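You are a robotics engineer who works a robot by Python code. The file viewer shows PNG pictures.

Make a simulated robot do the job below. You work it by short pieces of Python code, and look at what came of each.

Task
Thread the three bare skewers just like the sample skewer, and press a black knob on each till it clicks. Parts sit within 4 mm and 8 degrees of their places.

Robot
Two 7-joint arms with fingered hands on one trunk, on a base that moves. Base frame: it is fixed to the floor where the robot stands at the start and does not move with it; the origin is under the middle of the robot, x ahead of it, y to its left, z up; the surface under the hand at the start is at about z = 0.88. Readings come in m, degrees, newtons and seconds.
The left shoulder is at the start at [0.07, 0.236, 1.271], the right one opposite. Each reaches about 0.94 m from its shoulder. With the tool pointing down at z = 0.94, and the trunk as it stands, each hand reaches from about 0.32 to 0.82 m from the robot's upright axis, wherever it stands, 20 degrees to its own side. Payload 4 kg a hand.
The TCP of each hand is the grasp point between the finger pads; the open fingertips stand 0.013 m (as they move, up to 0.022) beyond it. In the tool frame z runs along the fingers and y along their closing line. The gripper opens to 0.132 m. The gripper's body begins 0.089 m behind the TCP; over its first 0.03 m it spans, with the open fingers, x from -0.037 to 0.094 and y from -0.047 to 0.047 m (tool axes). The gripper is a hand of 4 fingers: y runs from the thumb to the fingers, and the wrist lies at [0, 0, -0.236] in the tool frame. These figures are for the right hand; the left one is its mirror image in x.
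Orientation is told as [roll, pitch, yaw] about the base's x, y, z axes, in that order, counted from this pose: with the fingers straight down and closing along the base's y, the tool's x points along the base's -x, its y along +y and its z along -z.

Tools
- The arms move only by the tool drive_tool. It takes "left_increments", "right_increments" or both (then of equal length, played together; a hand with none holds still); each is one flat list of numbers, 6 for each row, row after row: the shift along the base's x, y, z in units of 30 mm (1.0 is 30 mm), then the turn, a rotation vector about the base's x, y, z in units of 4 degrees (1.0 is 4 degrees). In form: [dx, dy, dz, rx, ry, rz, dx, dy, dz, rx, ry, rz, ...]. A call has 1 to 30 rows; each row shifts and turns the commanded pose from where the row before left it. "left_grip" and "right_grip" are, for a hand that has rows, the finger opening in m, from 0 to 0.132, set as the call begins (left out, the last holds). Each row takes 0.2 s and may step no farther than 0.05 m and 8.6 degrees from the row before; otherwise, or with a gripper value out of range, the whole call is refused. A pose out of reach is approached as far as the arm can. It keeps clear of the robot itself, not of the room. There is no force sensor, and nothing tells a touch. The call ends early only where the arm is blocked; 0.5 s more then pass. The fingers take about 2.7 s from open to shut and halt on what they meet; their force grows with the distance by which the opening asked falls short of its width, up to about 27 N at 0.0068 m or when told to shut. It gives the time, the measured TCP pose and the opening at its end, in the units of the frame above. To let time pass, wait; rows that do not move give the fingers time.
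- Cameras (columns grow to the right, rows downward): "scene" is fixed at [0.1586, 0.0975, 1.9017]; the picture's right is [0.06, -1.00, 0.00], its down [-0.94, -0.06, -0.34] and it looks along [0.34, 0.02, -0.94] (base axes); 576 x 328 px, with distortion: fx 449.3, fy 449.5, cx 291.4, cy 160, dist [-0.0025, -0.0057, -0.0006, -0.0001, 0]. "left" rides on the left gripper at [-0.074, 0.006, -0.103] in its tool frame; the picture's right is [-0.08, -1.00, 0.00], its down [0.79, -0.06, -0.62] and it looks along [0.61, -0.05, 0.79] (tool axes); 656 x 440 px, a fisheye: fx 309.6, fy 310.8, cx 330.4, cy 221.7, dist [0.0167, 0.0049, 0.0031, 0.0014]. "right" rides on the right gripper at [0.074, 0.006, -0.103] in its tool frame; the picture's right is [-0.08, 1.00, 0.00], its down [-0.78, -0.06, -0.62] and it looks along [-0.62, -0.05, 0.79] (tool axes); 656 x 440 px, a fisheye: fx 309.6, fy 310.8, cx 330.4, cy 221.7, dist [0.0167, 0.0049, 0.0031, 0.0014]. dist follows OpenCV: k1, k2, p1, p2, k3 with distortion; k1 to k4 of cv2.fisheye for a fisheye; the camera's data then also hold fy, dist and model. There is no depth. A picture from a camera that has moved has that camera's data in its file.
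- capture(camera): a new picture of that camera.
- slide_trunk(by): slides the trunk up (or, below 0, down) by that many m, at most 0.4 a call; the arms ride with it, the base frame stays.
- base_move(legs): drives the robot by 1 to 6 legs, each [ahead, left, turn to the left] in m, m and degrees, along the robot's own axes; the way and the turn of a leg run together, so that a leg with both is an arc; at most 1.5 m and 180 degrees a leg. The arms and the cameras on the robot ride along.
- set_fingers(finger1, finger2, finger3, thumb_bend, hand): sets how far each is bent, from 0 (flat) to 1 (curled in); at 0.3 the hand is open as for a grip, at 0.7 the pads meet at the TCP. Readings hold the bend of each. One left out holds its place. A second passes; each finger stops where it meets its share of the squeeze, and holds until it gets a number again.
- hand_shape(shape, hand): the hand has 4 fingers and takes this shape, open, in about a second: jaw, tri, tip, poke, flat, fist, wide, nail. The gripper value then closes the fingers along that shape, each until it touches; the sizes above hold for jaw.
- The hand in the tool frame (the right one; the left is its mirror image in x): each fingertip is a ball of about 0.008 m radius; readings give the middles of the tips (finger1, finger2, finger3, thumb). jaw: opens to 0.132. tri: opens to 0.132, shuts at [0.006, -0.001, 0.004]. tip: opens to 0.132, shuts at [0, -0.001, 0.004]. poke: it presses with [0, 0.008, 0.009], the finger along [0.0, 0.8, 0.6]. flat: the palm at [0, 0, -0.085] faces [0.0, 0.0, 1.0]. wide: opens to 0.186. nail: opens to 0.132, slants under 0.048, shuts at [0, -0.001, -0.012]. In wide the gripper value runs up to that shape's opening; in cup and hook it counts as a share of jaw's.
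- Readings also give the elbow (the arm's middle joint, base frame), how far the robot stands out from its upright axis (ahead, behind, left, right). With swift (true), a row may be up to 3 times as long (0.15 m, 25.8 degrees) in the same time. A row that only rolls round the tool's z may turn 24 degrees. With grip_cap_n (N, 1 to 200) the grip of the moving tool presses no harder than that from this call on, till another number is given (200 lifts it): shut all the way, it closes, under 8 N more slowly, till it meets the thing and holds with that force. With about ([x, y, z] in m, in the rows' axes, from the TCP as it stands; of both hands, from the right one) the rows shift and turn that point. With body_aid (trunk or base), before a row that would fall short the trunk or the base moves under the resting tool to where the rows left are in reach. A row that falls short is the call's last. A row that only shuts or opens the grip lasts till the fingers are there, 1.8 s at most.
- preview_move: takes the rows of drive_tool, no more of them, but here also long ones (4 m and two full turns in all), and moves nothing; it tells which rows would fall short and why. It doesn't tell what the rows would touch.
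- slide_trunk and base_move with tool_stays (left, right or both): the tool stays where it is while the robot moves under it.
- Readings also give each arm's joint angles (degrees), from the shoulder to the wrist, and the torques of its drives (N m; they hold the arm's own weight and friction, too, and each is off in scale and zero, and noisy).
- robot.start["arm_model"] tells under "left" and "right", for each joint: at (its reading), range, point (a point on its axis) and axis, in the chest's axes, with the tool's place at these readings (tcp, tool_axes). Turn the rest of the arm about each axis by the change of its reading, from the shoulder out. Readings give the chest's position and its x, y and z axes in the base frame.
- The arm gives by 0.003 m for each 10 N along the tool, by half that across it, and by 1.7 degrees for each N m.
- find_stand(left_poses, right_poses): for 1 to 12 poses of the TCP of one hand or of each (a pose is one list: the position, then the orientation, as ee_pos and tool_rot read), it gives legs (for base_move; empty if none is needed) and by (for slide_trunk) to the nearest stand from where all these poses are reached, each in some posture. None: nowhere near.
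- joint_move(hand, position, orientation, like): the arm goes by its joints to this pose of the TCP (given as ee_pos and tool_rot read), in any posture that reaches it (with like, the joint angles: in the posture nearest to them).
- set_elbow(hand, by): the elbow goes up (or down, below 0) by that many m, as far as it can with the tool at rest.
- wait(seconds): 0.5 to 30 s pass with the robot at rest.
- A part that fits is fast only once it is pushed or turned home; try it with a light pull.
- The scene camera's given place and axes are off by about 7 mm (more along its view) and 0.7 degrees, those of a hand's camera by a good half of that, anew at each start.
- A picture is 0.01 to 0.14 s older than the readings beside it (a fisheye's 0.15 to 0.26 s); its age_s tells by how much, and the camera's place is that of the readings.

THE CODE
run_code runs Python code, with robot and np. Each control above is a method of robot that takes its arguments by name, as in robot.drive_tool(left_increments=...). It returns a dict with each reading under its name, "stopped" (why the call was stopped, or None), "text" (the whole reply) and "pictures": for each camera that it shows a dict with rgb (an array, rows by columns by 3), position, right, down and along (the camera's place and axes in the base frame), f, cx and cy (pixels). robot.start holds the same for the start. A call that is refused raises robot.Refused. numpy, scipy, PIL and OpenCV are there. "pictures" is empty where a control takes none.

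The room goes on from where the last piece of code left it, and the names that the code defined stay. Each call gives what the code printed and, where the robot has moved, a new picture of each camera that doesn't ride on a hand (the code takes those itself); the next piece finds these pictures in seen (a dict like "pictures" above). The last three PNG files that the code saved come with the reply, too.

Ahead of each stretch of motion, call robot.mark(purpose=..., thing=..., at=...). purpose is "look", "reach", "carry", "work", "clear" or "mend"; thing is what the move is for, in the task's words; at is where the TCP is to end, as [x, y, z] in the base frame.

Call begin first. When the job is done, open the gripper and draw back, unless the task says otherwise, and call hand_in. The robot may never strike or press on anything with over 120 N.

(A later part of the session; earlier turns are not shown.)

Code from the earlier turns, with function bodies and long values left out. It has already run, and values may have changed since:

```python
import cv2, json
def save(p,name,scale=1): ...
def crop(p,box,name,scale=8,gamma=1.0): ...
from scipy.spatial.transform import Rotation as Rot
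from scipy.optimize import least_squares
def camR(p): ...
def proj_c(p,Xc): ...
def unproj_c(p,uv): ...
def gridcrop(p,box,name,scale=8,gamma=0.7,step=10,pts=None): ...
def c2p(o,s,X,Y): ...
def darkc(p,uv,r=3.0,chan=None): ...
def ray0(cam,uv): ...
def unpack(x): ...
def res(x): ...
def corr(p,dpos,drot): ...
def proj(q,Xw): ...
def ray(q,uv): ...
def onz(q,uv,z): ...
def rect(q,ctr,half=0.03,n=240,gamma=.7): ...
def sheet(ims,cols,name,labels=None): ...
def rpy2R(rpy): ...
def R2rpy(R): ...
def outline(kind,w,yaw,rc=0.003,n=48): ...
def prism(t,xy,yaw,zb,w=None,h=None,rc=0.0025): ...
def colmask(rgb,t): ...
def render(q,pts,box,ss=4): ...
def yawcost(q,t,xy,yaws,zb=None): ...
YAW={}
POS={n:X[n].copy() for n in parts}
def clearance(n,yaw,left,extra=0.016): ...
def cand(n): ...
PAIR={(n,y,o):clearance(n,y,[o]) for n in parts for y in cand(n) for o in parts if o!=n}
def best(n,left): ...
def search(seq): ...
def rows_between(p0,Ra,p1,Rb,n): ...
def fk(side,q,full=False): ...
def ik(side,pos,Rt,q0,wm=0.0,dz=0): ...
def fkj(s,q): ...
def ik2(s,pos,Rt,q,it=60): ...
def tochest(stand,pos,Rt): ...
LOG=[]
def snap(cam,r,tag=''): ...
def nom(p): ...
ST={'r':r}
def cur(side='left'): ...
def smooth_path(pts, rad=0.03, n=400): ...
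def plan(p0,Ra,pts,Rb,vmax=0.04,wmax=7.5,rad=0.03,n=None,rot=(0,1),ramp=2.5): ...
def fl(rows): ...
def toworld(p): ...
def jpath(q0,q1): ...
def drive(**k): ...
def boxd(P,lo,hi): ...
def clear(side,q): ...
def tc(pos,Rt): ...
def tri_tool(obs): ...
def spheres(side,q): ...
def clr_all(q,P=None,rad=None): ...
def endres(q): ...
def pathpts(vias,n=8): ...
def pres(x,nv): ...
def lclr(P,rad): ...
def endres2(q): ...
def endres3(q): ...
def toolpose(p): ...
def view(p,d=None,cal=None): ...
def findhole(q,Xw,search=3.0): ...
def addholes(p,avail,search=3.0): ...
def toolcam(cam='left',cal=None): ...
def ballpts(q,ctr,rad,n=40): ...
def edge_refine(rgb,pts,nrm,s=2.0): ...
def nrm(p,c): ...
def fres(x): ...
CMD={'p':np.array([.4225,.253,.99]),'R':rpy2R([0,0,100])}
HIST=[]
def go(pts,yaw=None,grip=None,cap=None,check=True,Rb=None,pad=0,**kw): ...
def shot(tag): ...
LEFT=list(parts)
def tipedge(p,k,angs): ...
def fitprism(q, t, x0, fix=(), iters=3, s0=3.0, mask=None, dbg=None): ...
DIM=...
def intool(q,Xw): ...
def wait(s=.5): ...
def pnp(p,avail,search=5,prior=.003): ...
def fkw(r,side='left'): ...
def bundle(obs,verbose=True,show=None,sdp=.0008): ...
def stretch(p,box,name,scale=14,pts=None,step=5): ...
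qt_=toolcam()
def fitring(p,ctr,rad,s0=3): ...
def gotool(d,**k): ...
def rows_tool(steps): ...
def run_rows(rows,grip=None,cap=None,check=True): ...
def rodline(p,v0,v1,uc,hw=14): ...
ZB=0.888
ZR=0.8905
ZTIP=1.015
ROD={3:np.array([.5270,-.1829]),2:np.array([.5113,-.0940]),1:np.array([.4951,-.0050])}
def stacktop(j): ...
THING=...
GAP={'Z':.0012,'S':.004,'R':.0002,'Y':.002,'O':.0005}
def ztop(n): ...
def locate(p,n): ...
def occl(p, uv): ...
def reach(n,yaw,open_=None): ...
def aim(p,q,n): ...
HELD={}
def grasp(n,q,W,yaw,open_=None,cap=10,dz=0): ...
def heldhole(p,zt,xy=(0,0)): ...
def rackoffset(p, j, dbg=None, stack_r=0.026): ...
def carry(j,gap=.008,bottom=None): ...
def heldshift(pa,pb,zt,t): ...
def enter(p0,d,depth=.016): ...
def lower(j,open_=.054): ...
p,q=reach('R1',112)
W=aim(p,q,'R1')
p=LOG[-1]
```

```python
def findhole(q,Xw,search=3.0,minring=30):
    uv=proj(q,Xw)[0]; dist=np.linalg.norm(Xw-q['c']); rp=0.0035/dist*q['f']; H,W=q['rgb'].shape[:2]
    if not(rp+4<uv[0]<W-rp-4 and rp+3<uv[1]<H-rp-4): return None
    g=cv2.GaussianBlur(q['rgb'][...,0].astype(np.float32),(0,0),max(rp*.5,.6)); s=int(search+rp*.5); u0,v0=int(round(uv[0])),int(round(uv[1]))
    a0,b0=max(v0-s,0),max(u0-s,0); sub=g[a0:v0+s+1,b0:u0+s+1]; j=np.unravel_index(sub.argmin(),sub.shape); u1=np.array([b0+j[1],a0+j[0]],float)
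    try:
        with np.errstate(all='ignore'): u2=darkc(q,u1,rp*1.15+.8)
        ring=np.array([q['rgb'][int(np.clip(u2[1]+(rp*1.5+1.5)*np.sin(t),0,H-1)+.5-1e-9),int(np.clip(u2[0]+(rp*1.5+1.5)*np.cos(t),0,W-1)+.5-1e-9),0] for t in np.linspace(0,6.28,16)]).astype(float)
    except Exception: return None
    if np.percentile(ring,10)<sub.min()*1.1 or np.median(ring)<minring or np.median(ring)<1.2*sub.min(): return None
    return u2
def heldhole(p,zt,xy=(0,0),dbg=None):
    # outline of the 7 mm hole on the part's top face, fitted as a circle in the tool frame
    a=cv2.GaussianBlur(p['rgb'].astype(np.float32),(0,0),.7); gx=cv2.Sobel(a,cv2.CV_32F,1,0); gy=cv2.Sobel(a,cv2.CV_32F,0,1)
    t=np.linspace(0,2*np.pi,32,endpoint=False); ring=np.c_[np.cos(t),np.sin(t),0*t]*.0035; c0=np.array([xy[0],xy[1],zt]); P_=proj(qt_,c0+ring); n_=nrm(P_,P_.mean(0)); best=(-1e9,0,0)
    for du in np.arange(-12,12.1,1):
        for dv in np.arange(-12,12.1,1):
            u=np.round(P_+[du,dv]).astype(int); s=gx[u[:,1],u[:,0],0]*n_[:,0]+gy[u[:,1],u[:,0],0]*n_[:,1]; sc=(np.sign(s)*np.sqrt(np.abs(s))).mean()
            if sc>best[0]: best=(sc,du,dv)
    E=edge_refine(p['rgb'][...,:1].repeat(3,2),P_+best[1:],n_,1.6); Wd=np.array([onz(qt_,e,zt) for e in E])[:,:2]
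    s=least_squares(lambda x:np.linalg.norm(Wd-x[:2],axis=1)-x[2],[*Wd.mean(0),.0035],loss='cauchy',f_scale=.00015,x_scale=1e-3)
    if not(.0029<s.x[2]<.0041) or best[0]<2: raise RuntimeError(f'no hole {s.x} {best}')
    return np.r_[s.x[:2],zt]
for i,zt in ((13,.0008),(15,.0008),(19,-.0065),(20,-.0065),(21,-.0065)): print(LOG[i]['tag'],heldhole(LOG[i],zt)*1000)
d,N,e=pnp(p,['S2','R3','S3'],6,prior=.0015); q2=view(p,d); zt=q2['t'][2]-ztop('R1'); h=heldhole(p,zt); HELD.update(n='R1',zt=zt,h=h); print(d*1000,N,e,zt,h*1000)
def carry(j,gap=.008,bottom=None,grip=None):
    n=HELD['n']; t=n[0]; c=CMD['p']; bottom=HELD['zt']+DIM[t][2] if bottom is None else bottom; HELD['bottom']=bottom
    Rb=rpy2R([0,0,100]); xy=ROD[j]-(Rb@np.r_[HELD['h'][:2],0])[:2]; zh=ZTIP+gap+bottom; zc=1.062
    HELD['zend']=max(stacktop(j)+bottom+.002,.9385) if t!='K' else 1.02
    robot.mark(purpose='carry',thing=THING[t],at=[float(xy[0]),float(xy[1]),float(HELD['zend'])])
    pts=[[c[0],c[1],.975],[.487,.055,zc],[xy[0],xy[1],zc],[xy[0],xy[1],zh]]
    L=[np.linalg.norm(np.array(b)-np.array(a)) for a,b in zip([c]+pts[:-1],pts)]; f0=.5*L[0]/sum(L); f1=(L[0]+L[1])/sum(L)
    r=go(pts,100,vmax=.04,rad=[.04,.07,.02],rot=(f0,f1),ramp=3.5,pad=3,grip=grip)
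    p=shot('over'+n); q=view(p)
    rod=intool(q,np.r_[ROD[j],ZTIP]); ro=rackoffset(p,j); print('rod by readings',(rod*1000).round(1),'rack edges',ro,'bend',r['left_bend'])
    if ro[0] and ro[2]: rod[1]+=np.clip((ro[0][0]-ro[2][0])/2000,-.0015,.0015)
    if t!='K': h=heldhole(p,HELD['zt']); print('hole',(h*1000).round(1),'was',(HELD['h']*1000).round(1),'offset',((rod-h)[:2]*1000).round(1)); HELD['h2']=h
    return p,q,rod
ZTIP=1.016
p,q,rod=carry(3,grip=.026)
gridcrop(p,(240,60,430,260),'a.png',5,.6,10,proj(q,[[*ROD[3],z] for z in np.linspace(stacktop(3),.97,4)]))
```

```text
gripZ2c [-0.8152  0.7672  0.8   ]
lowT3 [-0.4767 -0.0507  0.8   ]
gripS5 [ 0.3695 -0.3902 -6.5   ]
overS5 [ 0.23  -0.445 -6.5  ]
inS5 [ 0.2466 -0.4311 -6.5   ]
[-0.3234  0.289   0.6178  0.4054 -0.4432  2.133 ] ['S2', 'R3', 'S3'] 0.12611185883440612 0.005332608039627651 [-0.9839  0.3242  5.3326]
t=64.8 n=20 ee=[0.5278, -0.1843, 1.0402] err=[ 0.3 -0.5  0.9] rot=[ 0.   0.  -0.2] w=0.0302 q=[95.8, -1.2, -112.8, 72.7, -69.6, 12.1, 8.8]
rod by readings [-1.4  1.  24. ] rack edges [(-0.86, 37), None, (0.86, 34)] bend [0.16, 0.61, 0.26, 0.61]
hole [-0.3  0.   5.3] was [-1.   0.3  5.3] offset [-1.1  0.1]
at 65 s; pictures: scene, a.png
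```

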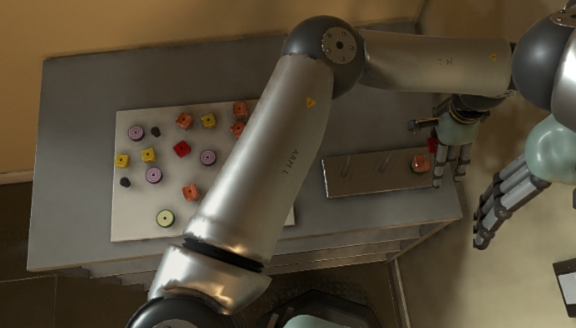

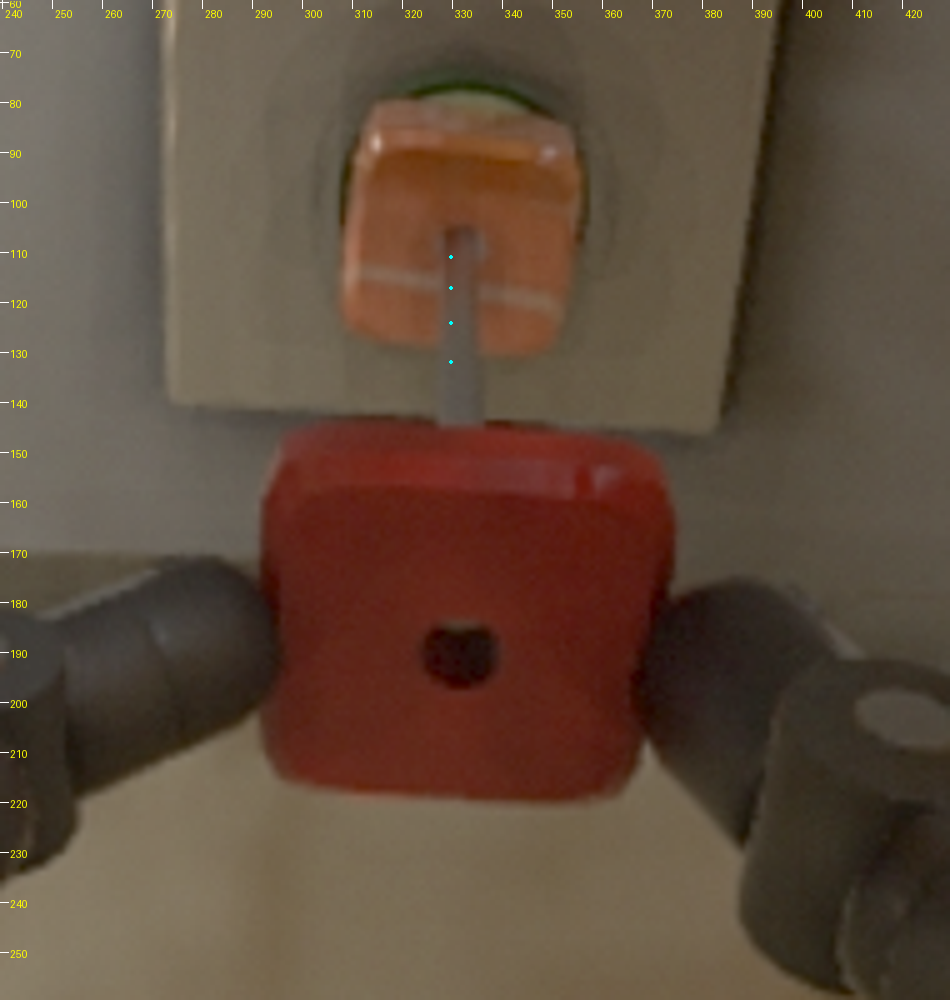

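```python
ROD[3]=np.array([.5275,-.1821])
def enter(p0,d,depth=.016):
    st=[[d[0]*.35,d[1]*.35,.0025],[d[0]*.45,d[1]*.45,.0035],[d[0]*.2,d[1]*.2,.0035]]; rest=depth-.0095; k=int(np.ceil(rest/.004))
    r=run_rows(rows_tool(st+[[0,0,rest/k]]*k+[[0,0,0]]))
    p=shot('in'+HELD['n']); s,c=heldshift(p0,p,HELD['zt'],HELD['n'][0]); print('shift in hand px',s,round(c,2))
    return p,bool(np.abs(s).max()<=3 and c>.55)
p1,ok=enter(p,[-.0015,0.0])
ims=[np.array(gridcrop(p1,(240,80,430,260),None,4,.6,0))]
if ok:
    p=lower(3); ims.append(np.array(gridcrop(p,(240,80,430,260),None,4,.6,0)))
sheet(ims,2,'a.png')
```

```text
t=66.4 n=6 ee=[0.5275, -0.182, 1.0239] err=[0.3 0.3 0.6] rot=[ 0.   0.  -0.2] w=0.0302 tq=[21.42, -0.11, 9.96, -0.56, 0.2, 0.04, 0.05]
shift in hand px [0 0] 0.92
t=68.1 n=7 ee=[0.5287, -0.1823, 0.9455] err=[ 1.2  0.1 -0.3] rot=[ 0.   0.  -0.2] w=0.0302 q=[86.6, -4.5, -119.1, 64.1, -62.3, 8.8, 5.6]
t=69.7 n=1 ee=[0.5288, -0.1819, 0.9456] err=[ 1.3  0.5 -0.2] rot=[ 0.   0.  -0.2] w=0.0541 tq=[20.82, -2.18, 9.04, -0.35, 0.12, 0.11, 0.0]
at 70 s; pictures: scene, a.png
```

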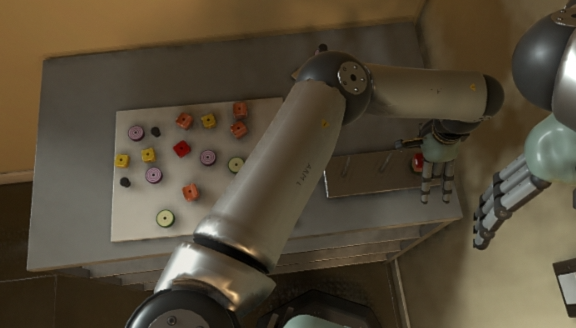

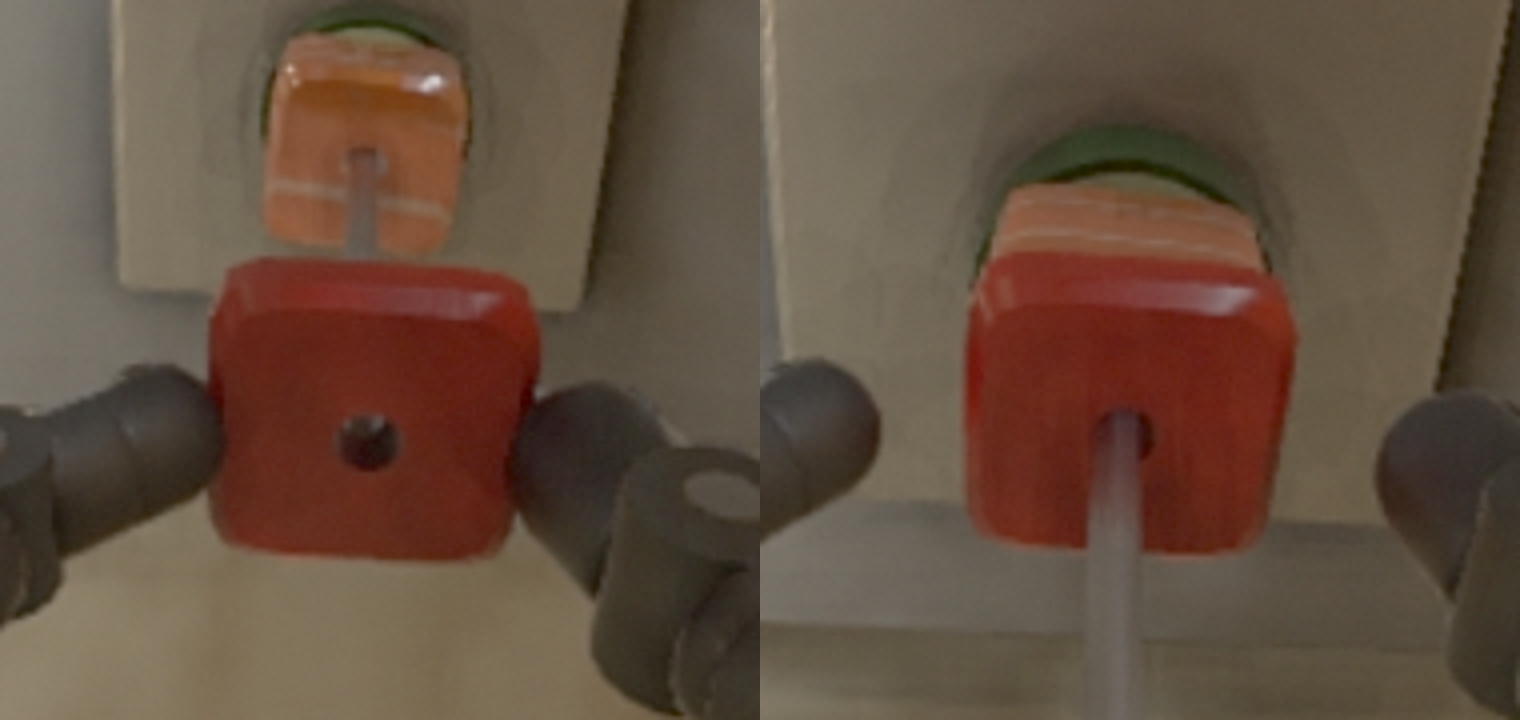

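```python
def scenecheck():
    ps=snap('scene',ST['r'],'chk'); q=view(ps); out=[]
    for n in LEFT:
        if n[0]=='K': continue
        u=findhole(q,POS[n],3)
        out.append((n,None if u is None else ((onz(q,u,POS[n][2])-POS[n])[:2]*1000).round(1).tolist()))
    print(out)
scenecheck()
def clearance(n,yaw,left,extra=0.016):
    w=DIM[n[0]][1]+extra; a=np.radians(yaw); ey=np.array([-np.sin(a),np.cos(a)]); ex=np.array([np.cos(a),np.sin(a)]); g=GAP.get(n[0],.006)
    c=POS[n][:2]; pin=[c+ey*(w/2+.009),c-ey*(w/2+.009)]
    sp=[(c+ey*yy+ex*s*.023,g+.0133-zz) for s in(1,-1) for yy,zz in ((.103,-.012),(.098,-.008),(.091,-.003),(.083,.002))]
    m1=m2=1
    for o in left:
        if o==n: continue
        ol=((outline(DIM[o[0]][0],DIM[o[0]][1],YAW[o])+POS[o][:2])*1000).astype(np.float32)
        f=lambda p:-cv2.pointPolygonTest(ol,(float(p[0]*1000),float(p[1]*1000)),True)/1000
        m1=min(m1,*[f(p)-.009 for p in pin])
        for p_,hz in sp:
            dz=max(hz-DIM[o[0]][2],0); dd=f(p_); m2=min(m2,(np.hypot(max(dd,0),dz) if dz>0 else dd)-.0085)
    return m1,m2
def replan(seq):
    global PAIR
    PAIR={(n,y,o):clearance(n,y,[o]) for n in LEFT for y in cand(n) for o in LEFT if o!=n}
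    st={frozenset(LEFT):(0,[])}
    for t in seq:
        ns={}
        for L,(c,path) in st.items():
            for n in L:
                if n[0]!=t: continue
                b=best(n,L); k=L-{n}
                if k not in ns or ns[k][0]>c+b[0]: ns[k]=(c+b[0],path+[(n,float(b[1]),int(b[2]*1000),int(b[3]*1000))])
        st=ns
    return list(st.values())[0]
print(replan('YSOK'+'ZSRYSOK'*2))
```

```text
[('O1', [0.1, -0.1]), ('O2', [0.2, 0.1]), ('O3', [0.0, -0.2]), ('R2', [0.0, 0.0]), ('R3', None), ('S1', [0.0, 0.3]), ('S2', [-0.3, 0.1]), ('S3', [0.2, -0.2]), ('S4', [-0.0, 0.0]), ('S6', None), ('Y1', [0.0, -0.2]), ('Y2', [-0.2, 0.1]), ('Y3', [0.2, 0.0]), ('Z1', [0.0, -0.1]), ('Z3', [-0.1, -0.1])]
(np.float64(11.652602970822553), [('Y3', 91.0, 8, 11), ('S4', 116.0, 44, 41), ('O2', 100.0, 31, 42), ('K2', 137.5, 11, 20), ('Z1', 100.0, 23, 16), ('S3', 39.0, 13, 17), ('R2', 134.0, 25, 69), ('Y1', 117.0, 26, 69), ('S2', 100.0, 89, 34), ('O3', 62.5, 12, 22), ('K3', 100.0, 37, 40), ('Z3', 100.0, 102, 209), ('S6', 88.0, 44, 158), ('R3', 67.0, 213, 197), ('Y2', 106.0, 13, 119), ('S1', 62.0, 32, 12), ('O1', 100.0, 38, 63), ('K1', 100.0, 1000, 1000)])
at 70 s; pictures: none, as the robot has not moved
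```

```python
p,q=reach('Y3',91,open_=.044); W=aim(p,q,'Y3'); save(p,'a.png',2)
```

```text
t=75.6 n=26 ee=[0.4969, 0.5233, 0.9341] err=[-0.4  1.8  0.1] rot=[-0.1 -0.  -0.2] w=0.0434 q=[94.6, 86.2, -128.3, 82.7, -56.6, 4.3, -77.3]
pnp [-0.9  0.1 -0.3] ['O2', 'O3', 'R2', 'S4', 'Y2', 'Y3'] 0.19
Y3 seen [0.4973 0.5216 0.9057] moved [0. 0. 0.] tool [ 0.0015 -0.0014  0.0279]
yaw -2.0 1.0
at 76 s; pictures: scene, a.png
```

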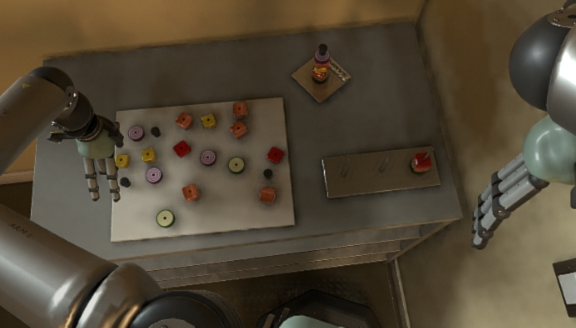

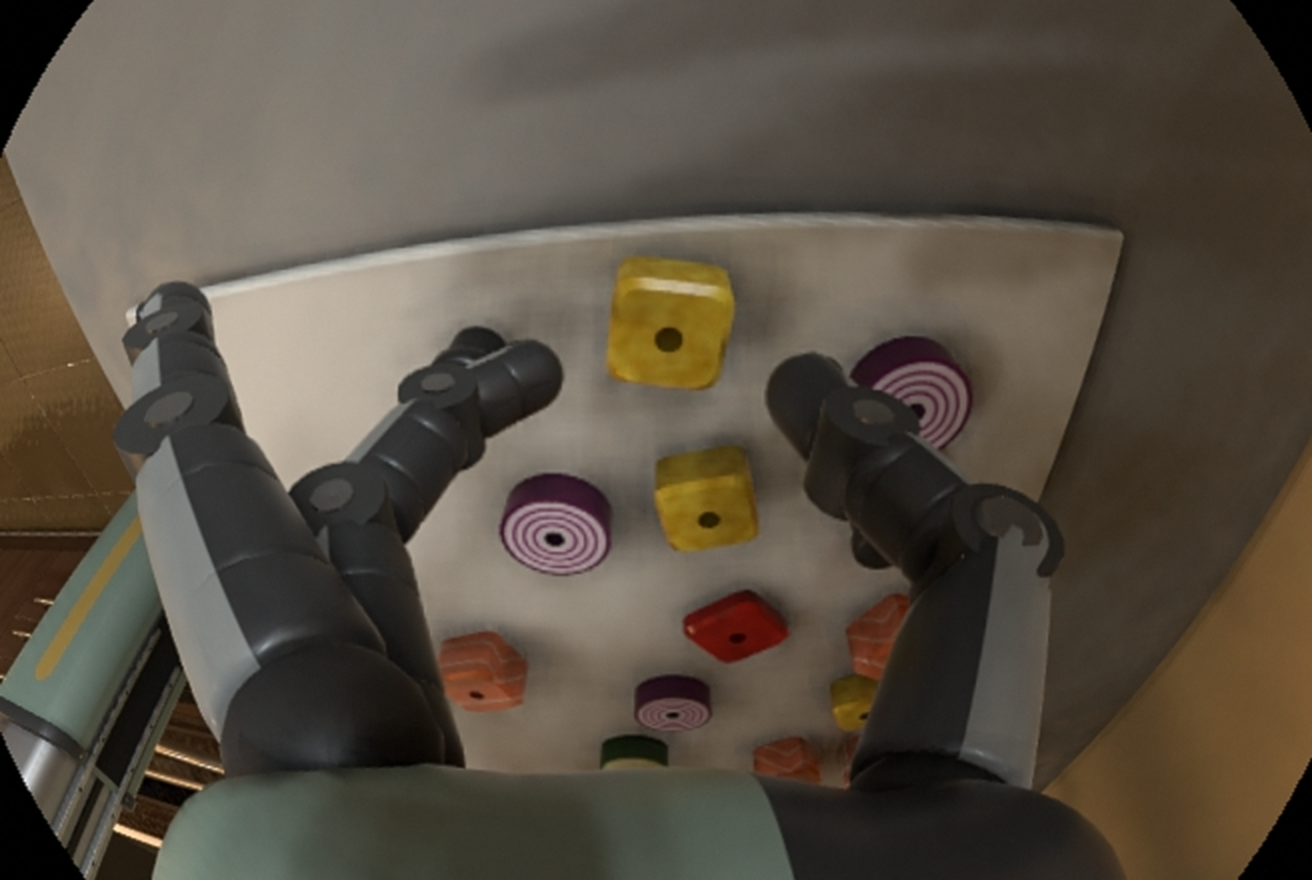

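```python
def onx(uv,x):
    d=ray(qt_,uv); return qt_['c']+d*(x-qt_['c'][0])/d[0]
print('tips',p['tips'])
for nm,uv,x in [('f dip',(218.5,191.5),-.009),('f pip',(166,247),-.010),('t dip',(437,204),-.0105),('t pip',(501,257),-.0115)]: print(nm,onx(uv,x),onx(uv,x+.001))
print('K3 in tool',intool(q,[*POS['K3'][:2],ZB+.020]), POS['K3'])
gridcrop(p,(190,140,300,250),'a.png',8,.6,10,proj(q,np.c_[outline('c',.0205,0,n=24)+POS['K3'][:2],np.full(24,ZB+.02)]))
```

```text
tips [[-0.0227  0.1024 -0.0116]
 [-0.0009  0.0301  0.005 ]
 [ 0.0235  0.1022 -0.0122]
 [-0.0006 -0.0308  0.005 ]]
f dip [-0.009   0.0431 -0.0126] [-0.008   0.0437 -0.0111]
f pip [-0.01    0.0506 -0.045 ] [-0.009   0.0513 -0.044 ]
t dip [-0.0105 -0.0388 -0.015 ] [-0.0095 -0.0396 -0.0135]
t pip [-0.0115 -0.0533 -0.0438] [-0.0105 -0.0543 -0.0428]
K3 in tool [0.0188 0.0516 0.0258] [0.4446 0.5034 0.9079]
at 76 s; pictures: a.png
```

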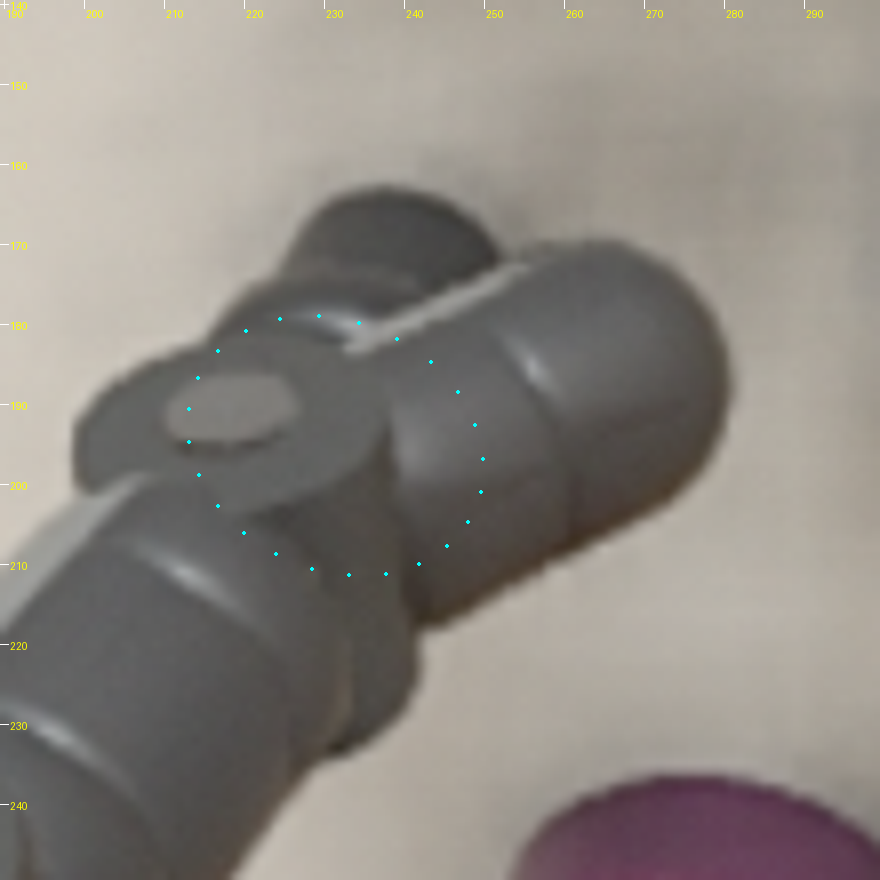

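```python
p=grasp('Y3',q,W,86,open_=.040,dz=.0015); im0=np.array(gridcrop(p,(190,100,430,280),None,4,.6,0))
assert abs(ST['r']['left_grip_width']-.027)<.004 and np.abs(HELD['h'][:2]).max()<.004
p,q,rod=carry(3)
sheet([im0,np.array(gridcrop(p,(210,70,450,250),None,4,.6,10,proj(q,[[*ROD[3],z] for z in np.linspace(stacktop(3),.97,4)])))],2,'a.png')
```

```text
t=76.9 n=4 ee=[0.4972, 0.5211, 0.904] err=[-1.   1.1 -1.1] rot=[-0.2  0.3  0.2] w=0.0403 q=[85.6, 82.6, -125.9, 79.6, -50.4, 6.2, -80.4]
t=78.4 n=1 ee=[0.4973, 0.5213, 0.9041] err=[-0.9  1.3 -1. ] rot=[-0.3  0.3  0.2] w=0.0265 tq=[8.78, 1.12, 8.64, 0.51, 0.1, -0.02, 0.02]
wait t=78.9 ee=[0.4973, 0.5212, 0.9041] err=[-0.9  1.2 -1. ] rot=[-0.3  0.3  0.2] w=0.0259 q=[85.7, 82.7, -125.9, 79.7, -50.4, 6.2, -80.4]
pnp [-0.1 -0.3  0.9] ['O3', 'R2', 'Y2'] 0.23 miss [ 0.4 -1.   0.1] hole in tool [-1.  -0.4 -1.1]
t=85.0 n=27 ee=[0.5292, -0.1817, 1.0409] err=[ 1.9  1.5 -0. ] rot=[-0.   0.2 -0.3] w=0.0256 q=[97.1, -1.3, -114.8, 73.4, -67.8, 13.9, 9.5]
rod by readings [-0.4  1.7 24.2] rack edges [(-0.36, 38), None, (0.4, 35)] bend [0.19, 0.63, 0.26, 0.62]
hole [-1.  -0.4 -1.1] was [-1.  -0.4 -1.1] offset [0.6 1.7]
at 85 s; pictures: scene, a.png
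```

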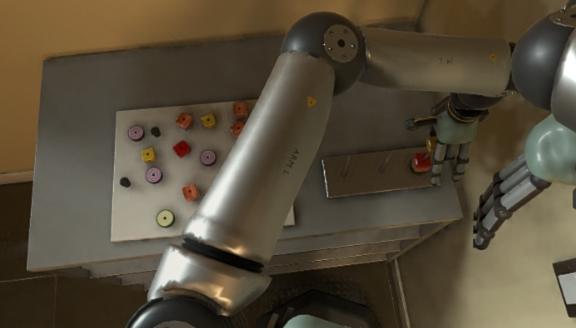

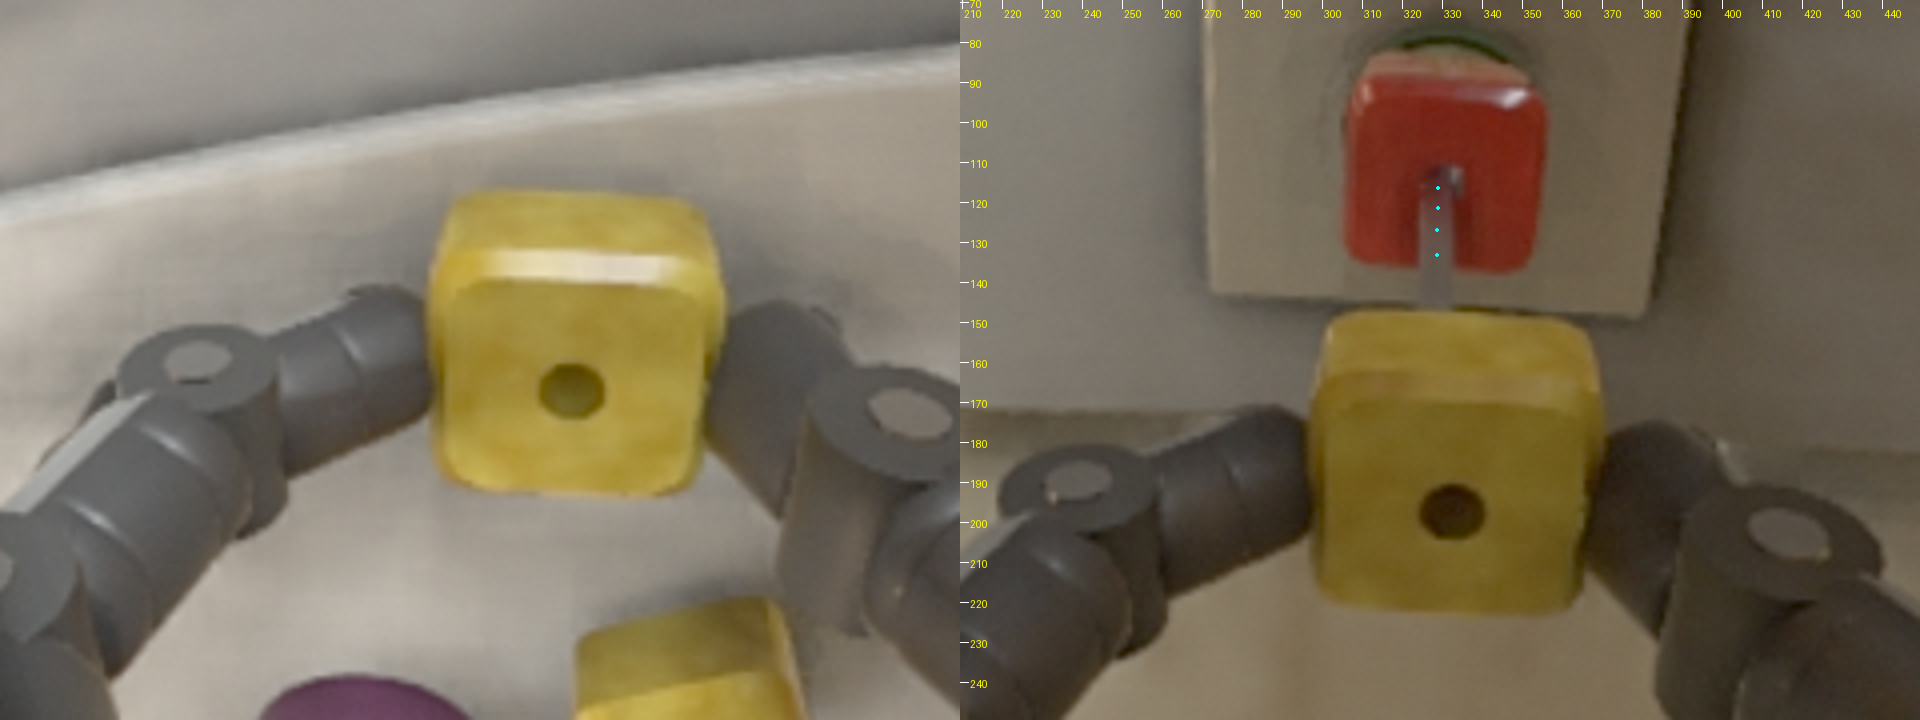

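```python
ETYP=np.array([.0007,.0003,0])
def corr_for(rod,h,extra=(0,0)):
    e=np.array(ST['r']['left_ee_pos'])-CMD['p']-ETYP; d=(rod-h)[:2]+np.array(extra)+0.4*(CMD['R'].T@e)[:2]; print('correction',(d*1000).round(1)); return d
def thread(j,p,rod,extra=(0,0),open_=.054):
    p1,ok=enter(p,corr_for(rod,HELD['h2'],extra)); ims=[np.array(gridcrop(p1,(240,80,430,260),None,3,.6,0))]
    if not ok: sheet(ims,1,'a.png'); raise RuntimeError('the part shifted in the pinch')
    p2=lower(j,open_); ims.append(np.array(gridcrop(p2,(240,80,430,260),None,3,.6,0))); return ims
ims=thread(3,p,rod,(-.0003,.0003),open_=.048); sheet(ims,2,'a.png')
p,q=reach('S4',116); W=aim(p,q,'S4'); save(p,'b.png',1.5)
```

```text
correction [-0.1  1.4]
t=86.4 n=6 ee=[0.527, -0.1823, 1.0238] err=[ 1.1  1.  -1.1] rot=[-0.   0.2 -0.3] w=0.0256 tq=[20.78, 1.33, 9.81, 0.22, -0.02, 0.01, 0.13]
shift in hand px [0 0] 0.87
t=88.1 n=7 ee=[0.5277, -0.1827, 0.9574] err=[ 0.4  0.4 -0. ] rot=[ 0.1 -0.1  0.2] w=0.0257 q=[88.3, -4.1, -119.1, 66.1, -62.6, 9.5, 7.3]
t=89.8 n=1 ee=[0.5279, -0.1822, 0.9576] err=[0.6 0.9 0.2] rot=[ 0.1 -0.1  0.2] w=0.0475 tq=[20.96, -2.02, 9.38, -0.1, 0.16, 0.12, 0.06]
t=95.3 n=22 ee=[0.4326, 0.3512, 0.9344] err=[3.8 4.2 0.4] rot=[-0.   0.1 -0. ] w=0.0478 q=[93.4, 84.4, -129.0, 114.4, -56.8, -13.7, -24.1]
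pnp [-1.3 -0.5 -0. ] ['O1', 'O3', 'R2', 'S1', 'S4', 'Y2', 'Z1', 'Z3'] 0.55
S4 seen [0.4288 0.347  0.9119] moved [-0.  0.  0.] tool [0.0015 0.0035 0.0218]
yaw 27.0 26.0
at 95 s; pictures: scene, a.png, b.png
```

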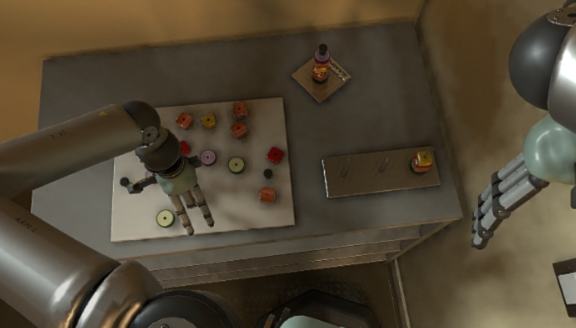

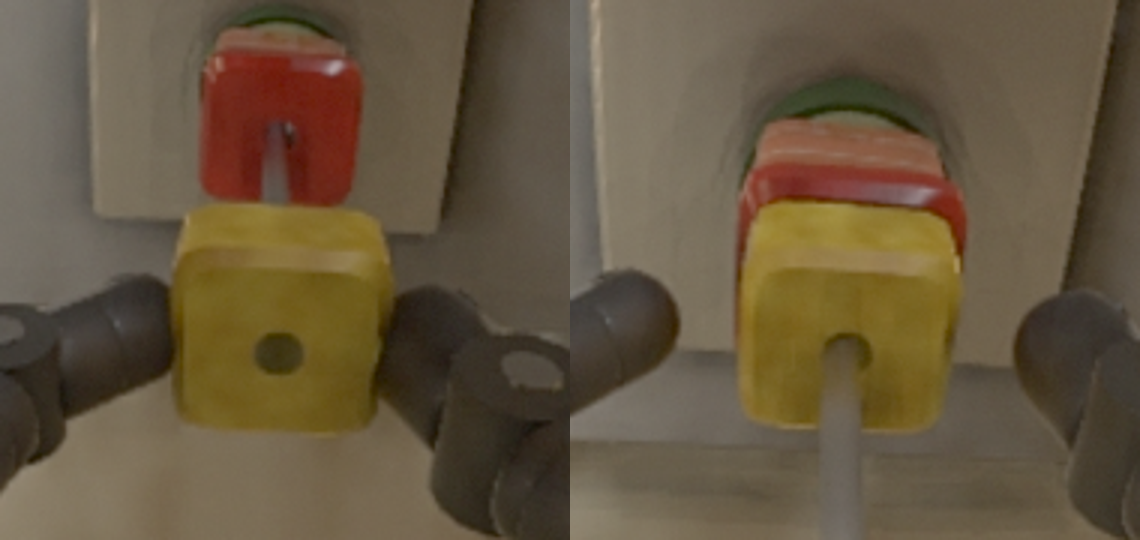

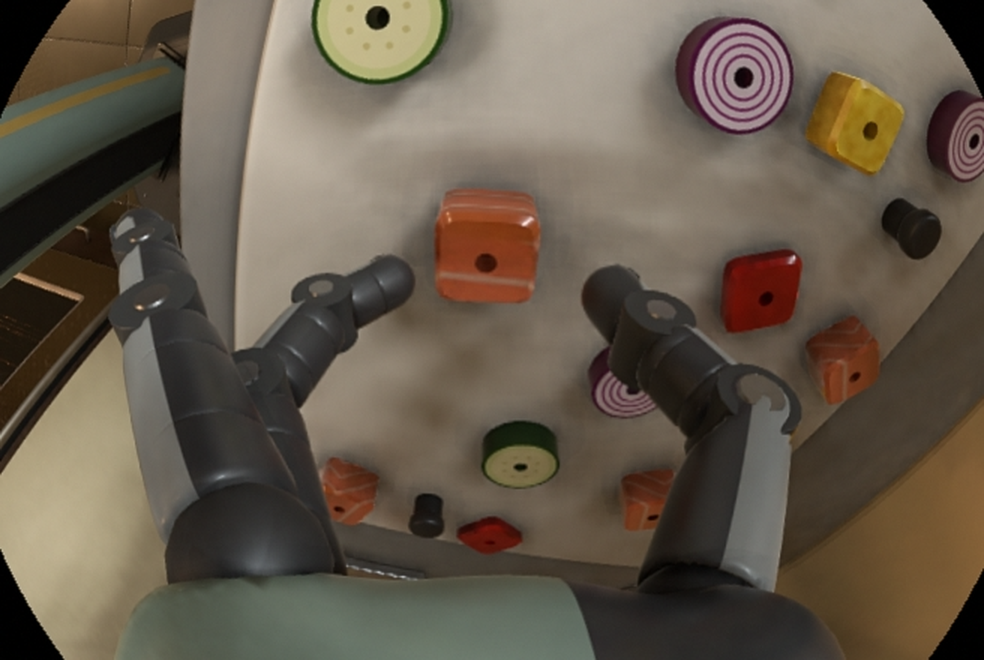

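```python
def grasp(n,q,W,yaw,open_=None,cap=10,dz=0):
    t=n[0]; Rb=rpy2R([0,0,yaw]); tgt=np.r_[W[:2]+0.0005*Rb[:2,1],ZB+.0133+GAP[t]+dz]
    goal=tgt-0.25*(q['t']-CMD['p'])+[0,0,.0001]; dl=goal-CMD['p']; mid=CMD['p']+np.r_[dl[:2],dl[2]*.3]
    r=go([mid,goal],yaw,vmax=.011,rad=.004,rot=(0,.5),grip=open_,ramp=1.5)
    r=run_rows(np.zeros((1,6)),grip=0.0,cap=cap,check=False)
    r=wait()
    LEFT.remove(n); p=shot('grip'+n)
    ok=[o for o in LEFT if o[0]!='K' and not occl(p,proj(view(p),POS[o])[0])]
    try: d,N,e=pnp(p,ok,6,prior=.001)
    except Exception as ex: d,N,e=np.zeros(6),[],0
    if len(N)<2: d=np.array([0,0,.0006,0,0,0])
    q2=view(p,d); zt=q2['t'][2]-ztop(n); HELD.update(n=n,zt=zt,q=q2); HELD.pop('h2',None)
    print('pnp',(d[:3]*1000).round(1),N,round(e,2),'miss',((q2['t']-tgt)*1000).round(1))
    if t!='K': HELD['h']=heldhole(p,zt); print('hole in tool',(HELD['h']*1000).round(1))
    return p
def fetch(n,q,W,yaw,j,**k):
    p=grasp(n,q,W,yaw,**k); im0=np.array(gridcrop(p,(210,100,450,280),None,3,.6,0)); sheet([im0],1,'a.png')
    assert abs(ST['r']['left_grip_width']-(DIM[n[0]][1]-.003))<.003 and np.abs(HELD['h'][:2]).max()<.0035
    p,q,rod=carry(j)
    sheet([im0,np.array(gridcrop(p,(210,70,450,250),None,3,.6,10,proj(q,[[*ROD[j],z] for z in np.linspace(stacktop(j),max(.97,stacktop(j)),3)])))],2,'a.png')
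    return p,q,rod
p,q,rod=fetch('S4',q,W,117,3)
```

```text
t=96.6 n=4 ee=[0.4291, 0.3491, 0.9046] err=[ 1.4  3.  -0.9] rot=[0.  0.  0.1] w=0.0478 q=[81.5, 82.3, -121.9, 111.6, -52.0, -14.9, -24.4]
t=97.9 n=1 ee=[0.4292, 0.349, 0.9046] err=[ 1.5  2.9 -0.9] rot=[-0.1 -0.   0. ] w=0.0288 tq=[8.67, 2.02, 8.49, 2.88, 0.14, 0.1, 0.0]
wait t=98.4 ee=[0.4291, 0.349, 0.9046] err=[ 1.4  2.9 -0.9] rot=[-0.1 -0.   0. ] w=0.0286 q=[81.5, 82.3, -121.9, 111.6, -52.0, -14.9, -24.4]
pnp [-0.3 -1.4  0.3] ['O3', 'Y2', 'Z1'] 0.16 miss [-0.   1.  -0.8]
hole in tool [ 1.3 -0.  -7.5]
t=103.5 n=22 ee=[0.5268, -0.1774, 1.0395] err=[-0.4  3.4 -1. ] rot=[-0.3  0.   0.1] w=0.0285 q=[96.0, 0.1, -112.8, 74.4, -69.1, 11.6, 9.4]
rod by readings [ 4.   0.4 23.1] rack edges [(-0.19, 39), None, (0.07, 35)] bend [0.27, 0.62, 0.27, 0.62]
hole [ 1.4  0.  -7.5] was [ 1.3 -0.  -7.5] offset [2.6 0.2]
at 104 s; pictures: scene, a.png
```

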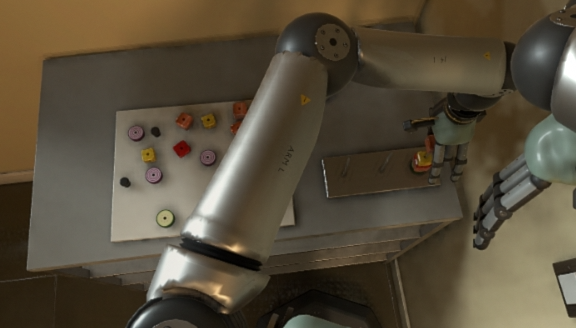

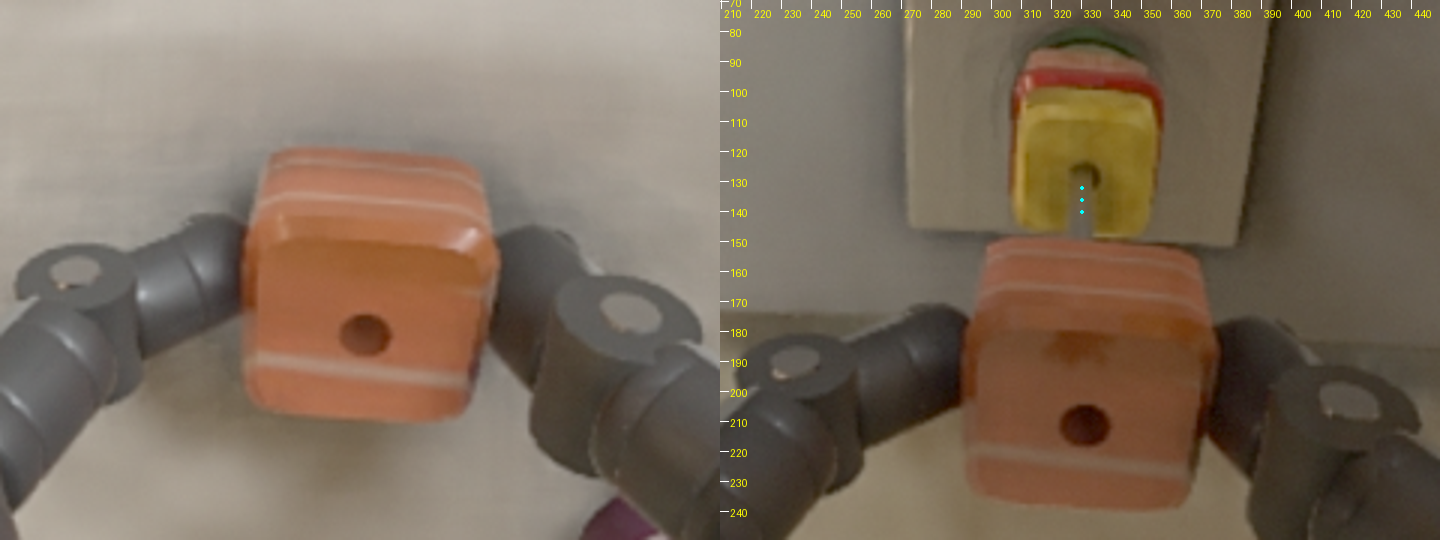

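```python
def endedge(p,us=((275,296),(366,380))):
    q=view(p); B,C_=[np.r_[POS[k][:2],ZR] for k in ('rNR','rFR')]; L=np.linalg.norm(C_-B); td=(C_-B)/L; Nn=np.array([td[1],-td[0],0])
    Wp=B+np.outer(np.r_[np.arange(.004,.018,.001),np.arange(L-.016,L-.003,.001)],td); uv=proj(q,Wp); n_=proj(q,Wp+Nn*.001)-uv; sc_=np.linalg.norm(n_,axis=1); n_/=sc_[:,None]
    E=edge_refine(p['rgb'],uv,n_,4.5); off=((E-uv)*n_).sum(1)/sc_; return np.median(off[:14]).round(2),np.median(off[14:]).round(2)
for x in LOG:
    if x['cam']=='left' and (x['tag'].startswith(('over','in','low','high'))):
        qq=view(x); print(x['id'],x['tag'],endedge(x),'rod x by reading',(intool(qq,np.r_[ROD[3],ZTIP])[0]*1000).round(1),'tp',qq['t'],'pitch',Rot.from_matrix(qq['Rt']@rpy2R([0,0,100]).T).as_rotvec(degrees=True).round(2))
q14=view(LOG[14]);q15=view(LOG[15])
for z in (.8895,.8905,.8915): print(z,onz(q14,(330.9,88.8),z),onz(q15,(329.7,98.8),z))
stretch(p,(265,110,395,165),'a.png',11,proj(q,[[*POS[k][:2],ZR] for k in ('rNR','rFR')]+[[*ROD[3],stacktop(3)]]))
```

```text
14 highT3 (np.float64(-0.25), np.float64(0.28)) rod x by reading 1.2 tp [ 0.5263 -0.1811  1.0844] pitch [ 0.06 -0.12 -0.15]
15 lowT3 (np.float64(-0.25), np.float64(-0.24)) rod x by reading -0.9 tp [ 0.5275 -0.1831  1.0364] pitch [ 0.07 -0.13 -0.14]
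16 inT3 (np.float64(-1.77), np.float64(-1.56)) rod x by reading -1.7 tp [ 0.5269 -0.1839  1.0097] pitch [ 0.13 -0.1  -0.18]
20 overS5 (np.float64(-0.74), np.float64(-0.71)) rod x by reading -0.9 tp [ 0.5276 -0.1828  1.0412] pitch [-0.29  0.03 -0.25]
21 inS5 (np.float64(-0.69), np.float64(-0.22)) rod x by reading 1.7 tp [ 0.5273 -0.1804  1.0253] pitch [0.09 0.05 0.14]
25 overR1 (np.float64(-1.11), np.float64(-1.13)) rod x by reading -2.1 tp [ 0.5282 -0.1841  1.04  ] pitch [-0.01 -0.03 -0.19]
26 inR1 (np.float64(0.16), np.float64(0.15)) rod x by reading -0.2 tp [ 0.5275 -0.1823  1.0237] pitch [ 0.01 -0.03 -0.16]
31 overY3 (np.float64(-0.52), np.float64(-0.39)) rod x by reading -0.4 tp [ 0.5293 -0.1822  1.0402] pitch [ 0.01  0.18 -0.31]
32 inY3 (np.float64(-0.93), np.float64(-0.76)) rod x by reading 0.7 tp [ 0.5268 -0.1816  1.0238] pitch [ 0.12  0.19 -0.27]
36 overS4 (np.float64(-1.6), np.float64(-1.49)) rod x by reading 4.0 tp [ 0.5272 -0.1779  1.0391] pitch [-0.31 -0.01  0.07]
0.8895 [ 0.5274 -0.1831  0.8895] [ 0.5267 -0.1823  0.8895]
0.8905 [ 0.5273 -0.1829  0.8905] [ 0.5266 -0.1821  0.8905]
0.8915 [ 0.5273 -0.1826  0.8915] [ 0.5265 -0.1818  0.8915]
at 104 s; pictures: a.png
```

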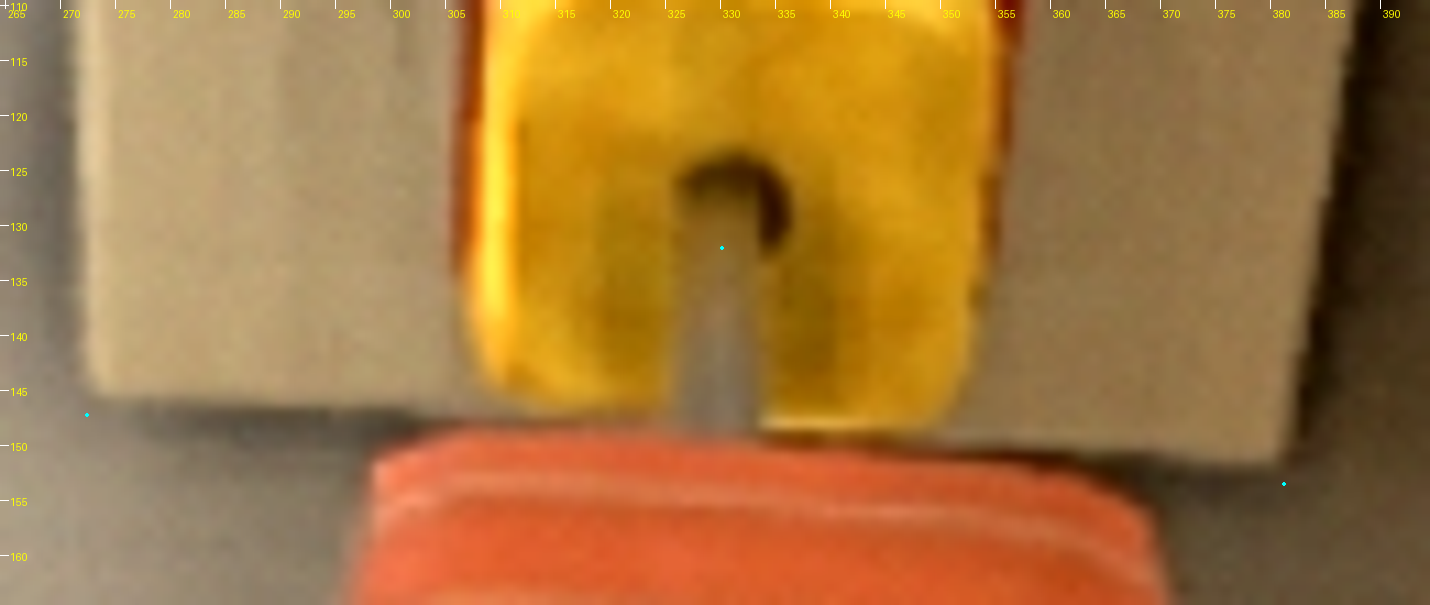

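```python
def corr_vis(j,o):
    h=HELD['h2']; oc=(CMD['R'].T@(np.r_[ROD[j],0]-CMD['p']-ETYP))[:2]-h[:2]; d=.6*np.array(o)+.4*oc; print('seen',(np.array(o)*1000).round(1),'by command',(oc*1000).round(1),'correction',(d*1000).round(1)); return d
def thread(j,p,o,open_=.054):
    p1,ok=enter(p,corr_vis(j,o)); ims=[np.array(gridcrop(p1,(240,80,430,260),None,3,.6,0))]
    if not ok: sheet(ims,1,'a.png'); raise RuntimeError('the part shifted in the pinch')
    p2=lower(j,open_); ims.append(np.array(gridcrop(p2,(240,80,430,260),None,3,.6,0))); sheet(ims,2,'a.png'); return p2
p2=thread(3,p,(.0014,.0004))
p,q=reach('O2',100); W=aim(p,q,'O2'); save(p,'b.png',1.5)
```

```text
seen [1.4 0.4] by command [0.1 0.7] correction [0.9 0.5]
t=104.8 n=6 ee=[0.5252, -0.1803, 1.0241] err=[-1.7  1.5 -0.4] rot=[0.2 0.1 0. ] w=0.0283 tq=[21.04, 0.48, 8.95, -0.46, -0.15, -0.01, 0.01]
shift in hand px [0 0] 0.8
t=106.3 n=6 ee=[0.5277, -0.1795, 0.9743] err=[ 0.4  1.2 -0.7] rot=[0.2 0.1 0. ] w=0.0283 q=[90.0, -2.9, -117.7, 68.3, -64.2, 9.9, 7.5]
t=108.0 n=1 ee=[0.5268, -0.1797, 0.9736] err=[-0.5  1.  -1.4] rot=[0.2 0.1 0. ] w=0.0531 tq=[21.38, -1.68, 9.84, -0.41, 0.18, 0.12, 0.02]
t=113.0 n=20 ee=[0.5205, 0.3209, 0.9321] err=[ 2.   1.8 -1.9] rot=[0.2 0.1 0. ] w=0.0533 q=[89.4, 70.5, -122.7, 100.4, -57.4, -6.1, -37.6]
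pnp [-0.9  0.8 -0.4] ['O2', 'R2', 'R3', 'S1', 'S3', 'Y1', 'Z1'] 0.62
O2 seen [0.5187 0.319  0.8998] moved [ 0.2 -0.1  0. ] tool [0.0035 0.0014 0.0316]
at 113 s; pictures: scene, a.png, b.png
```

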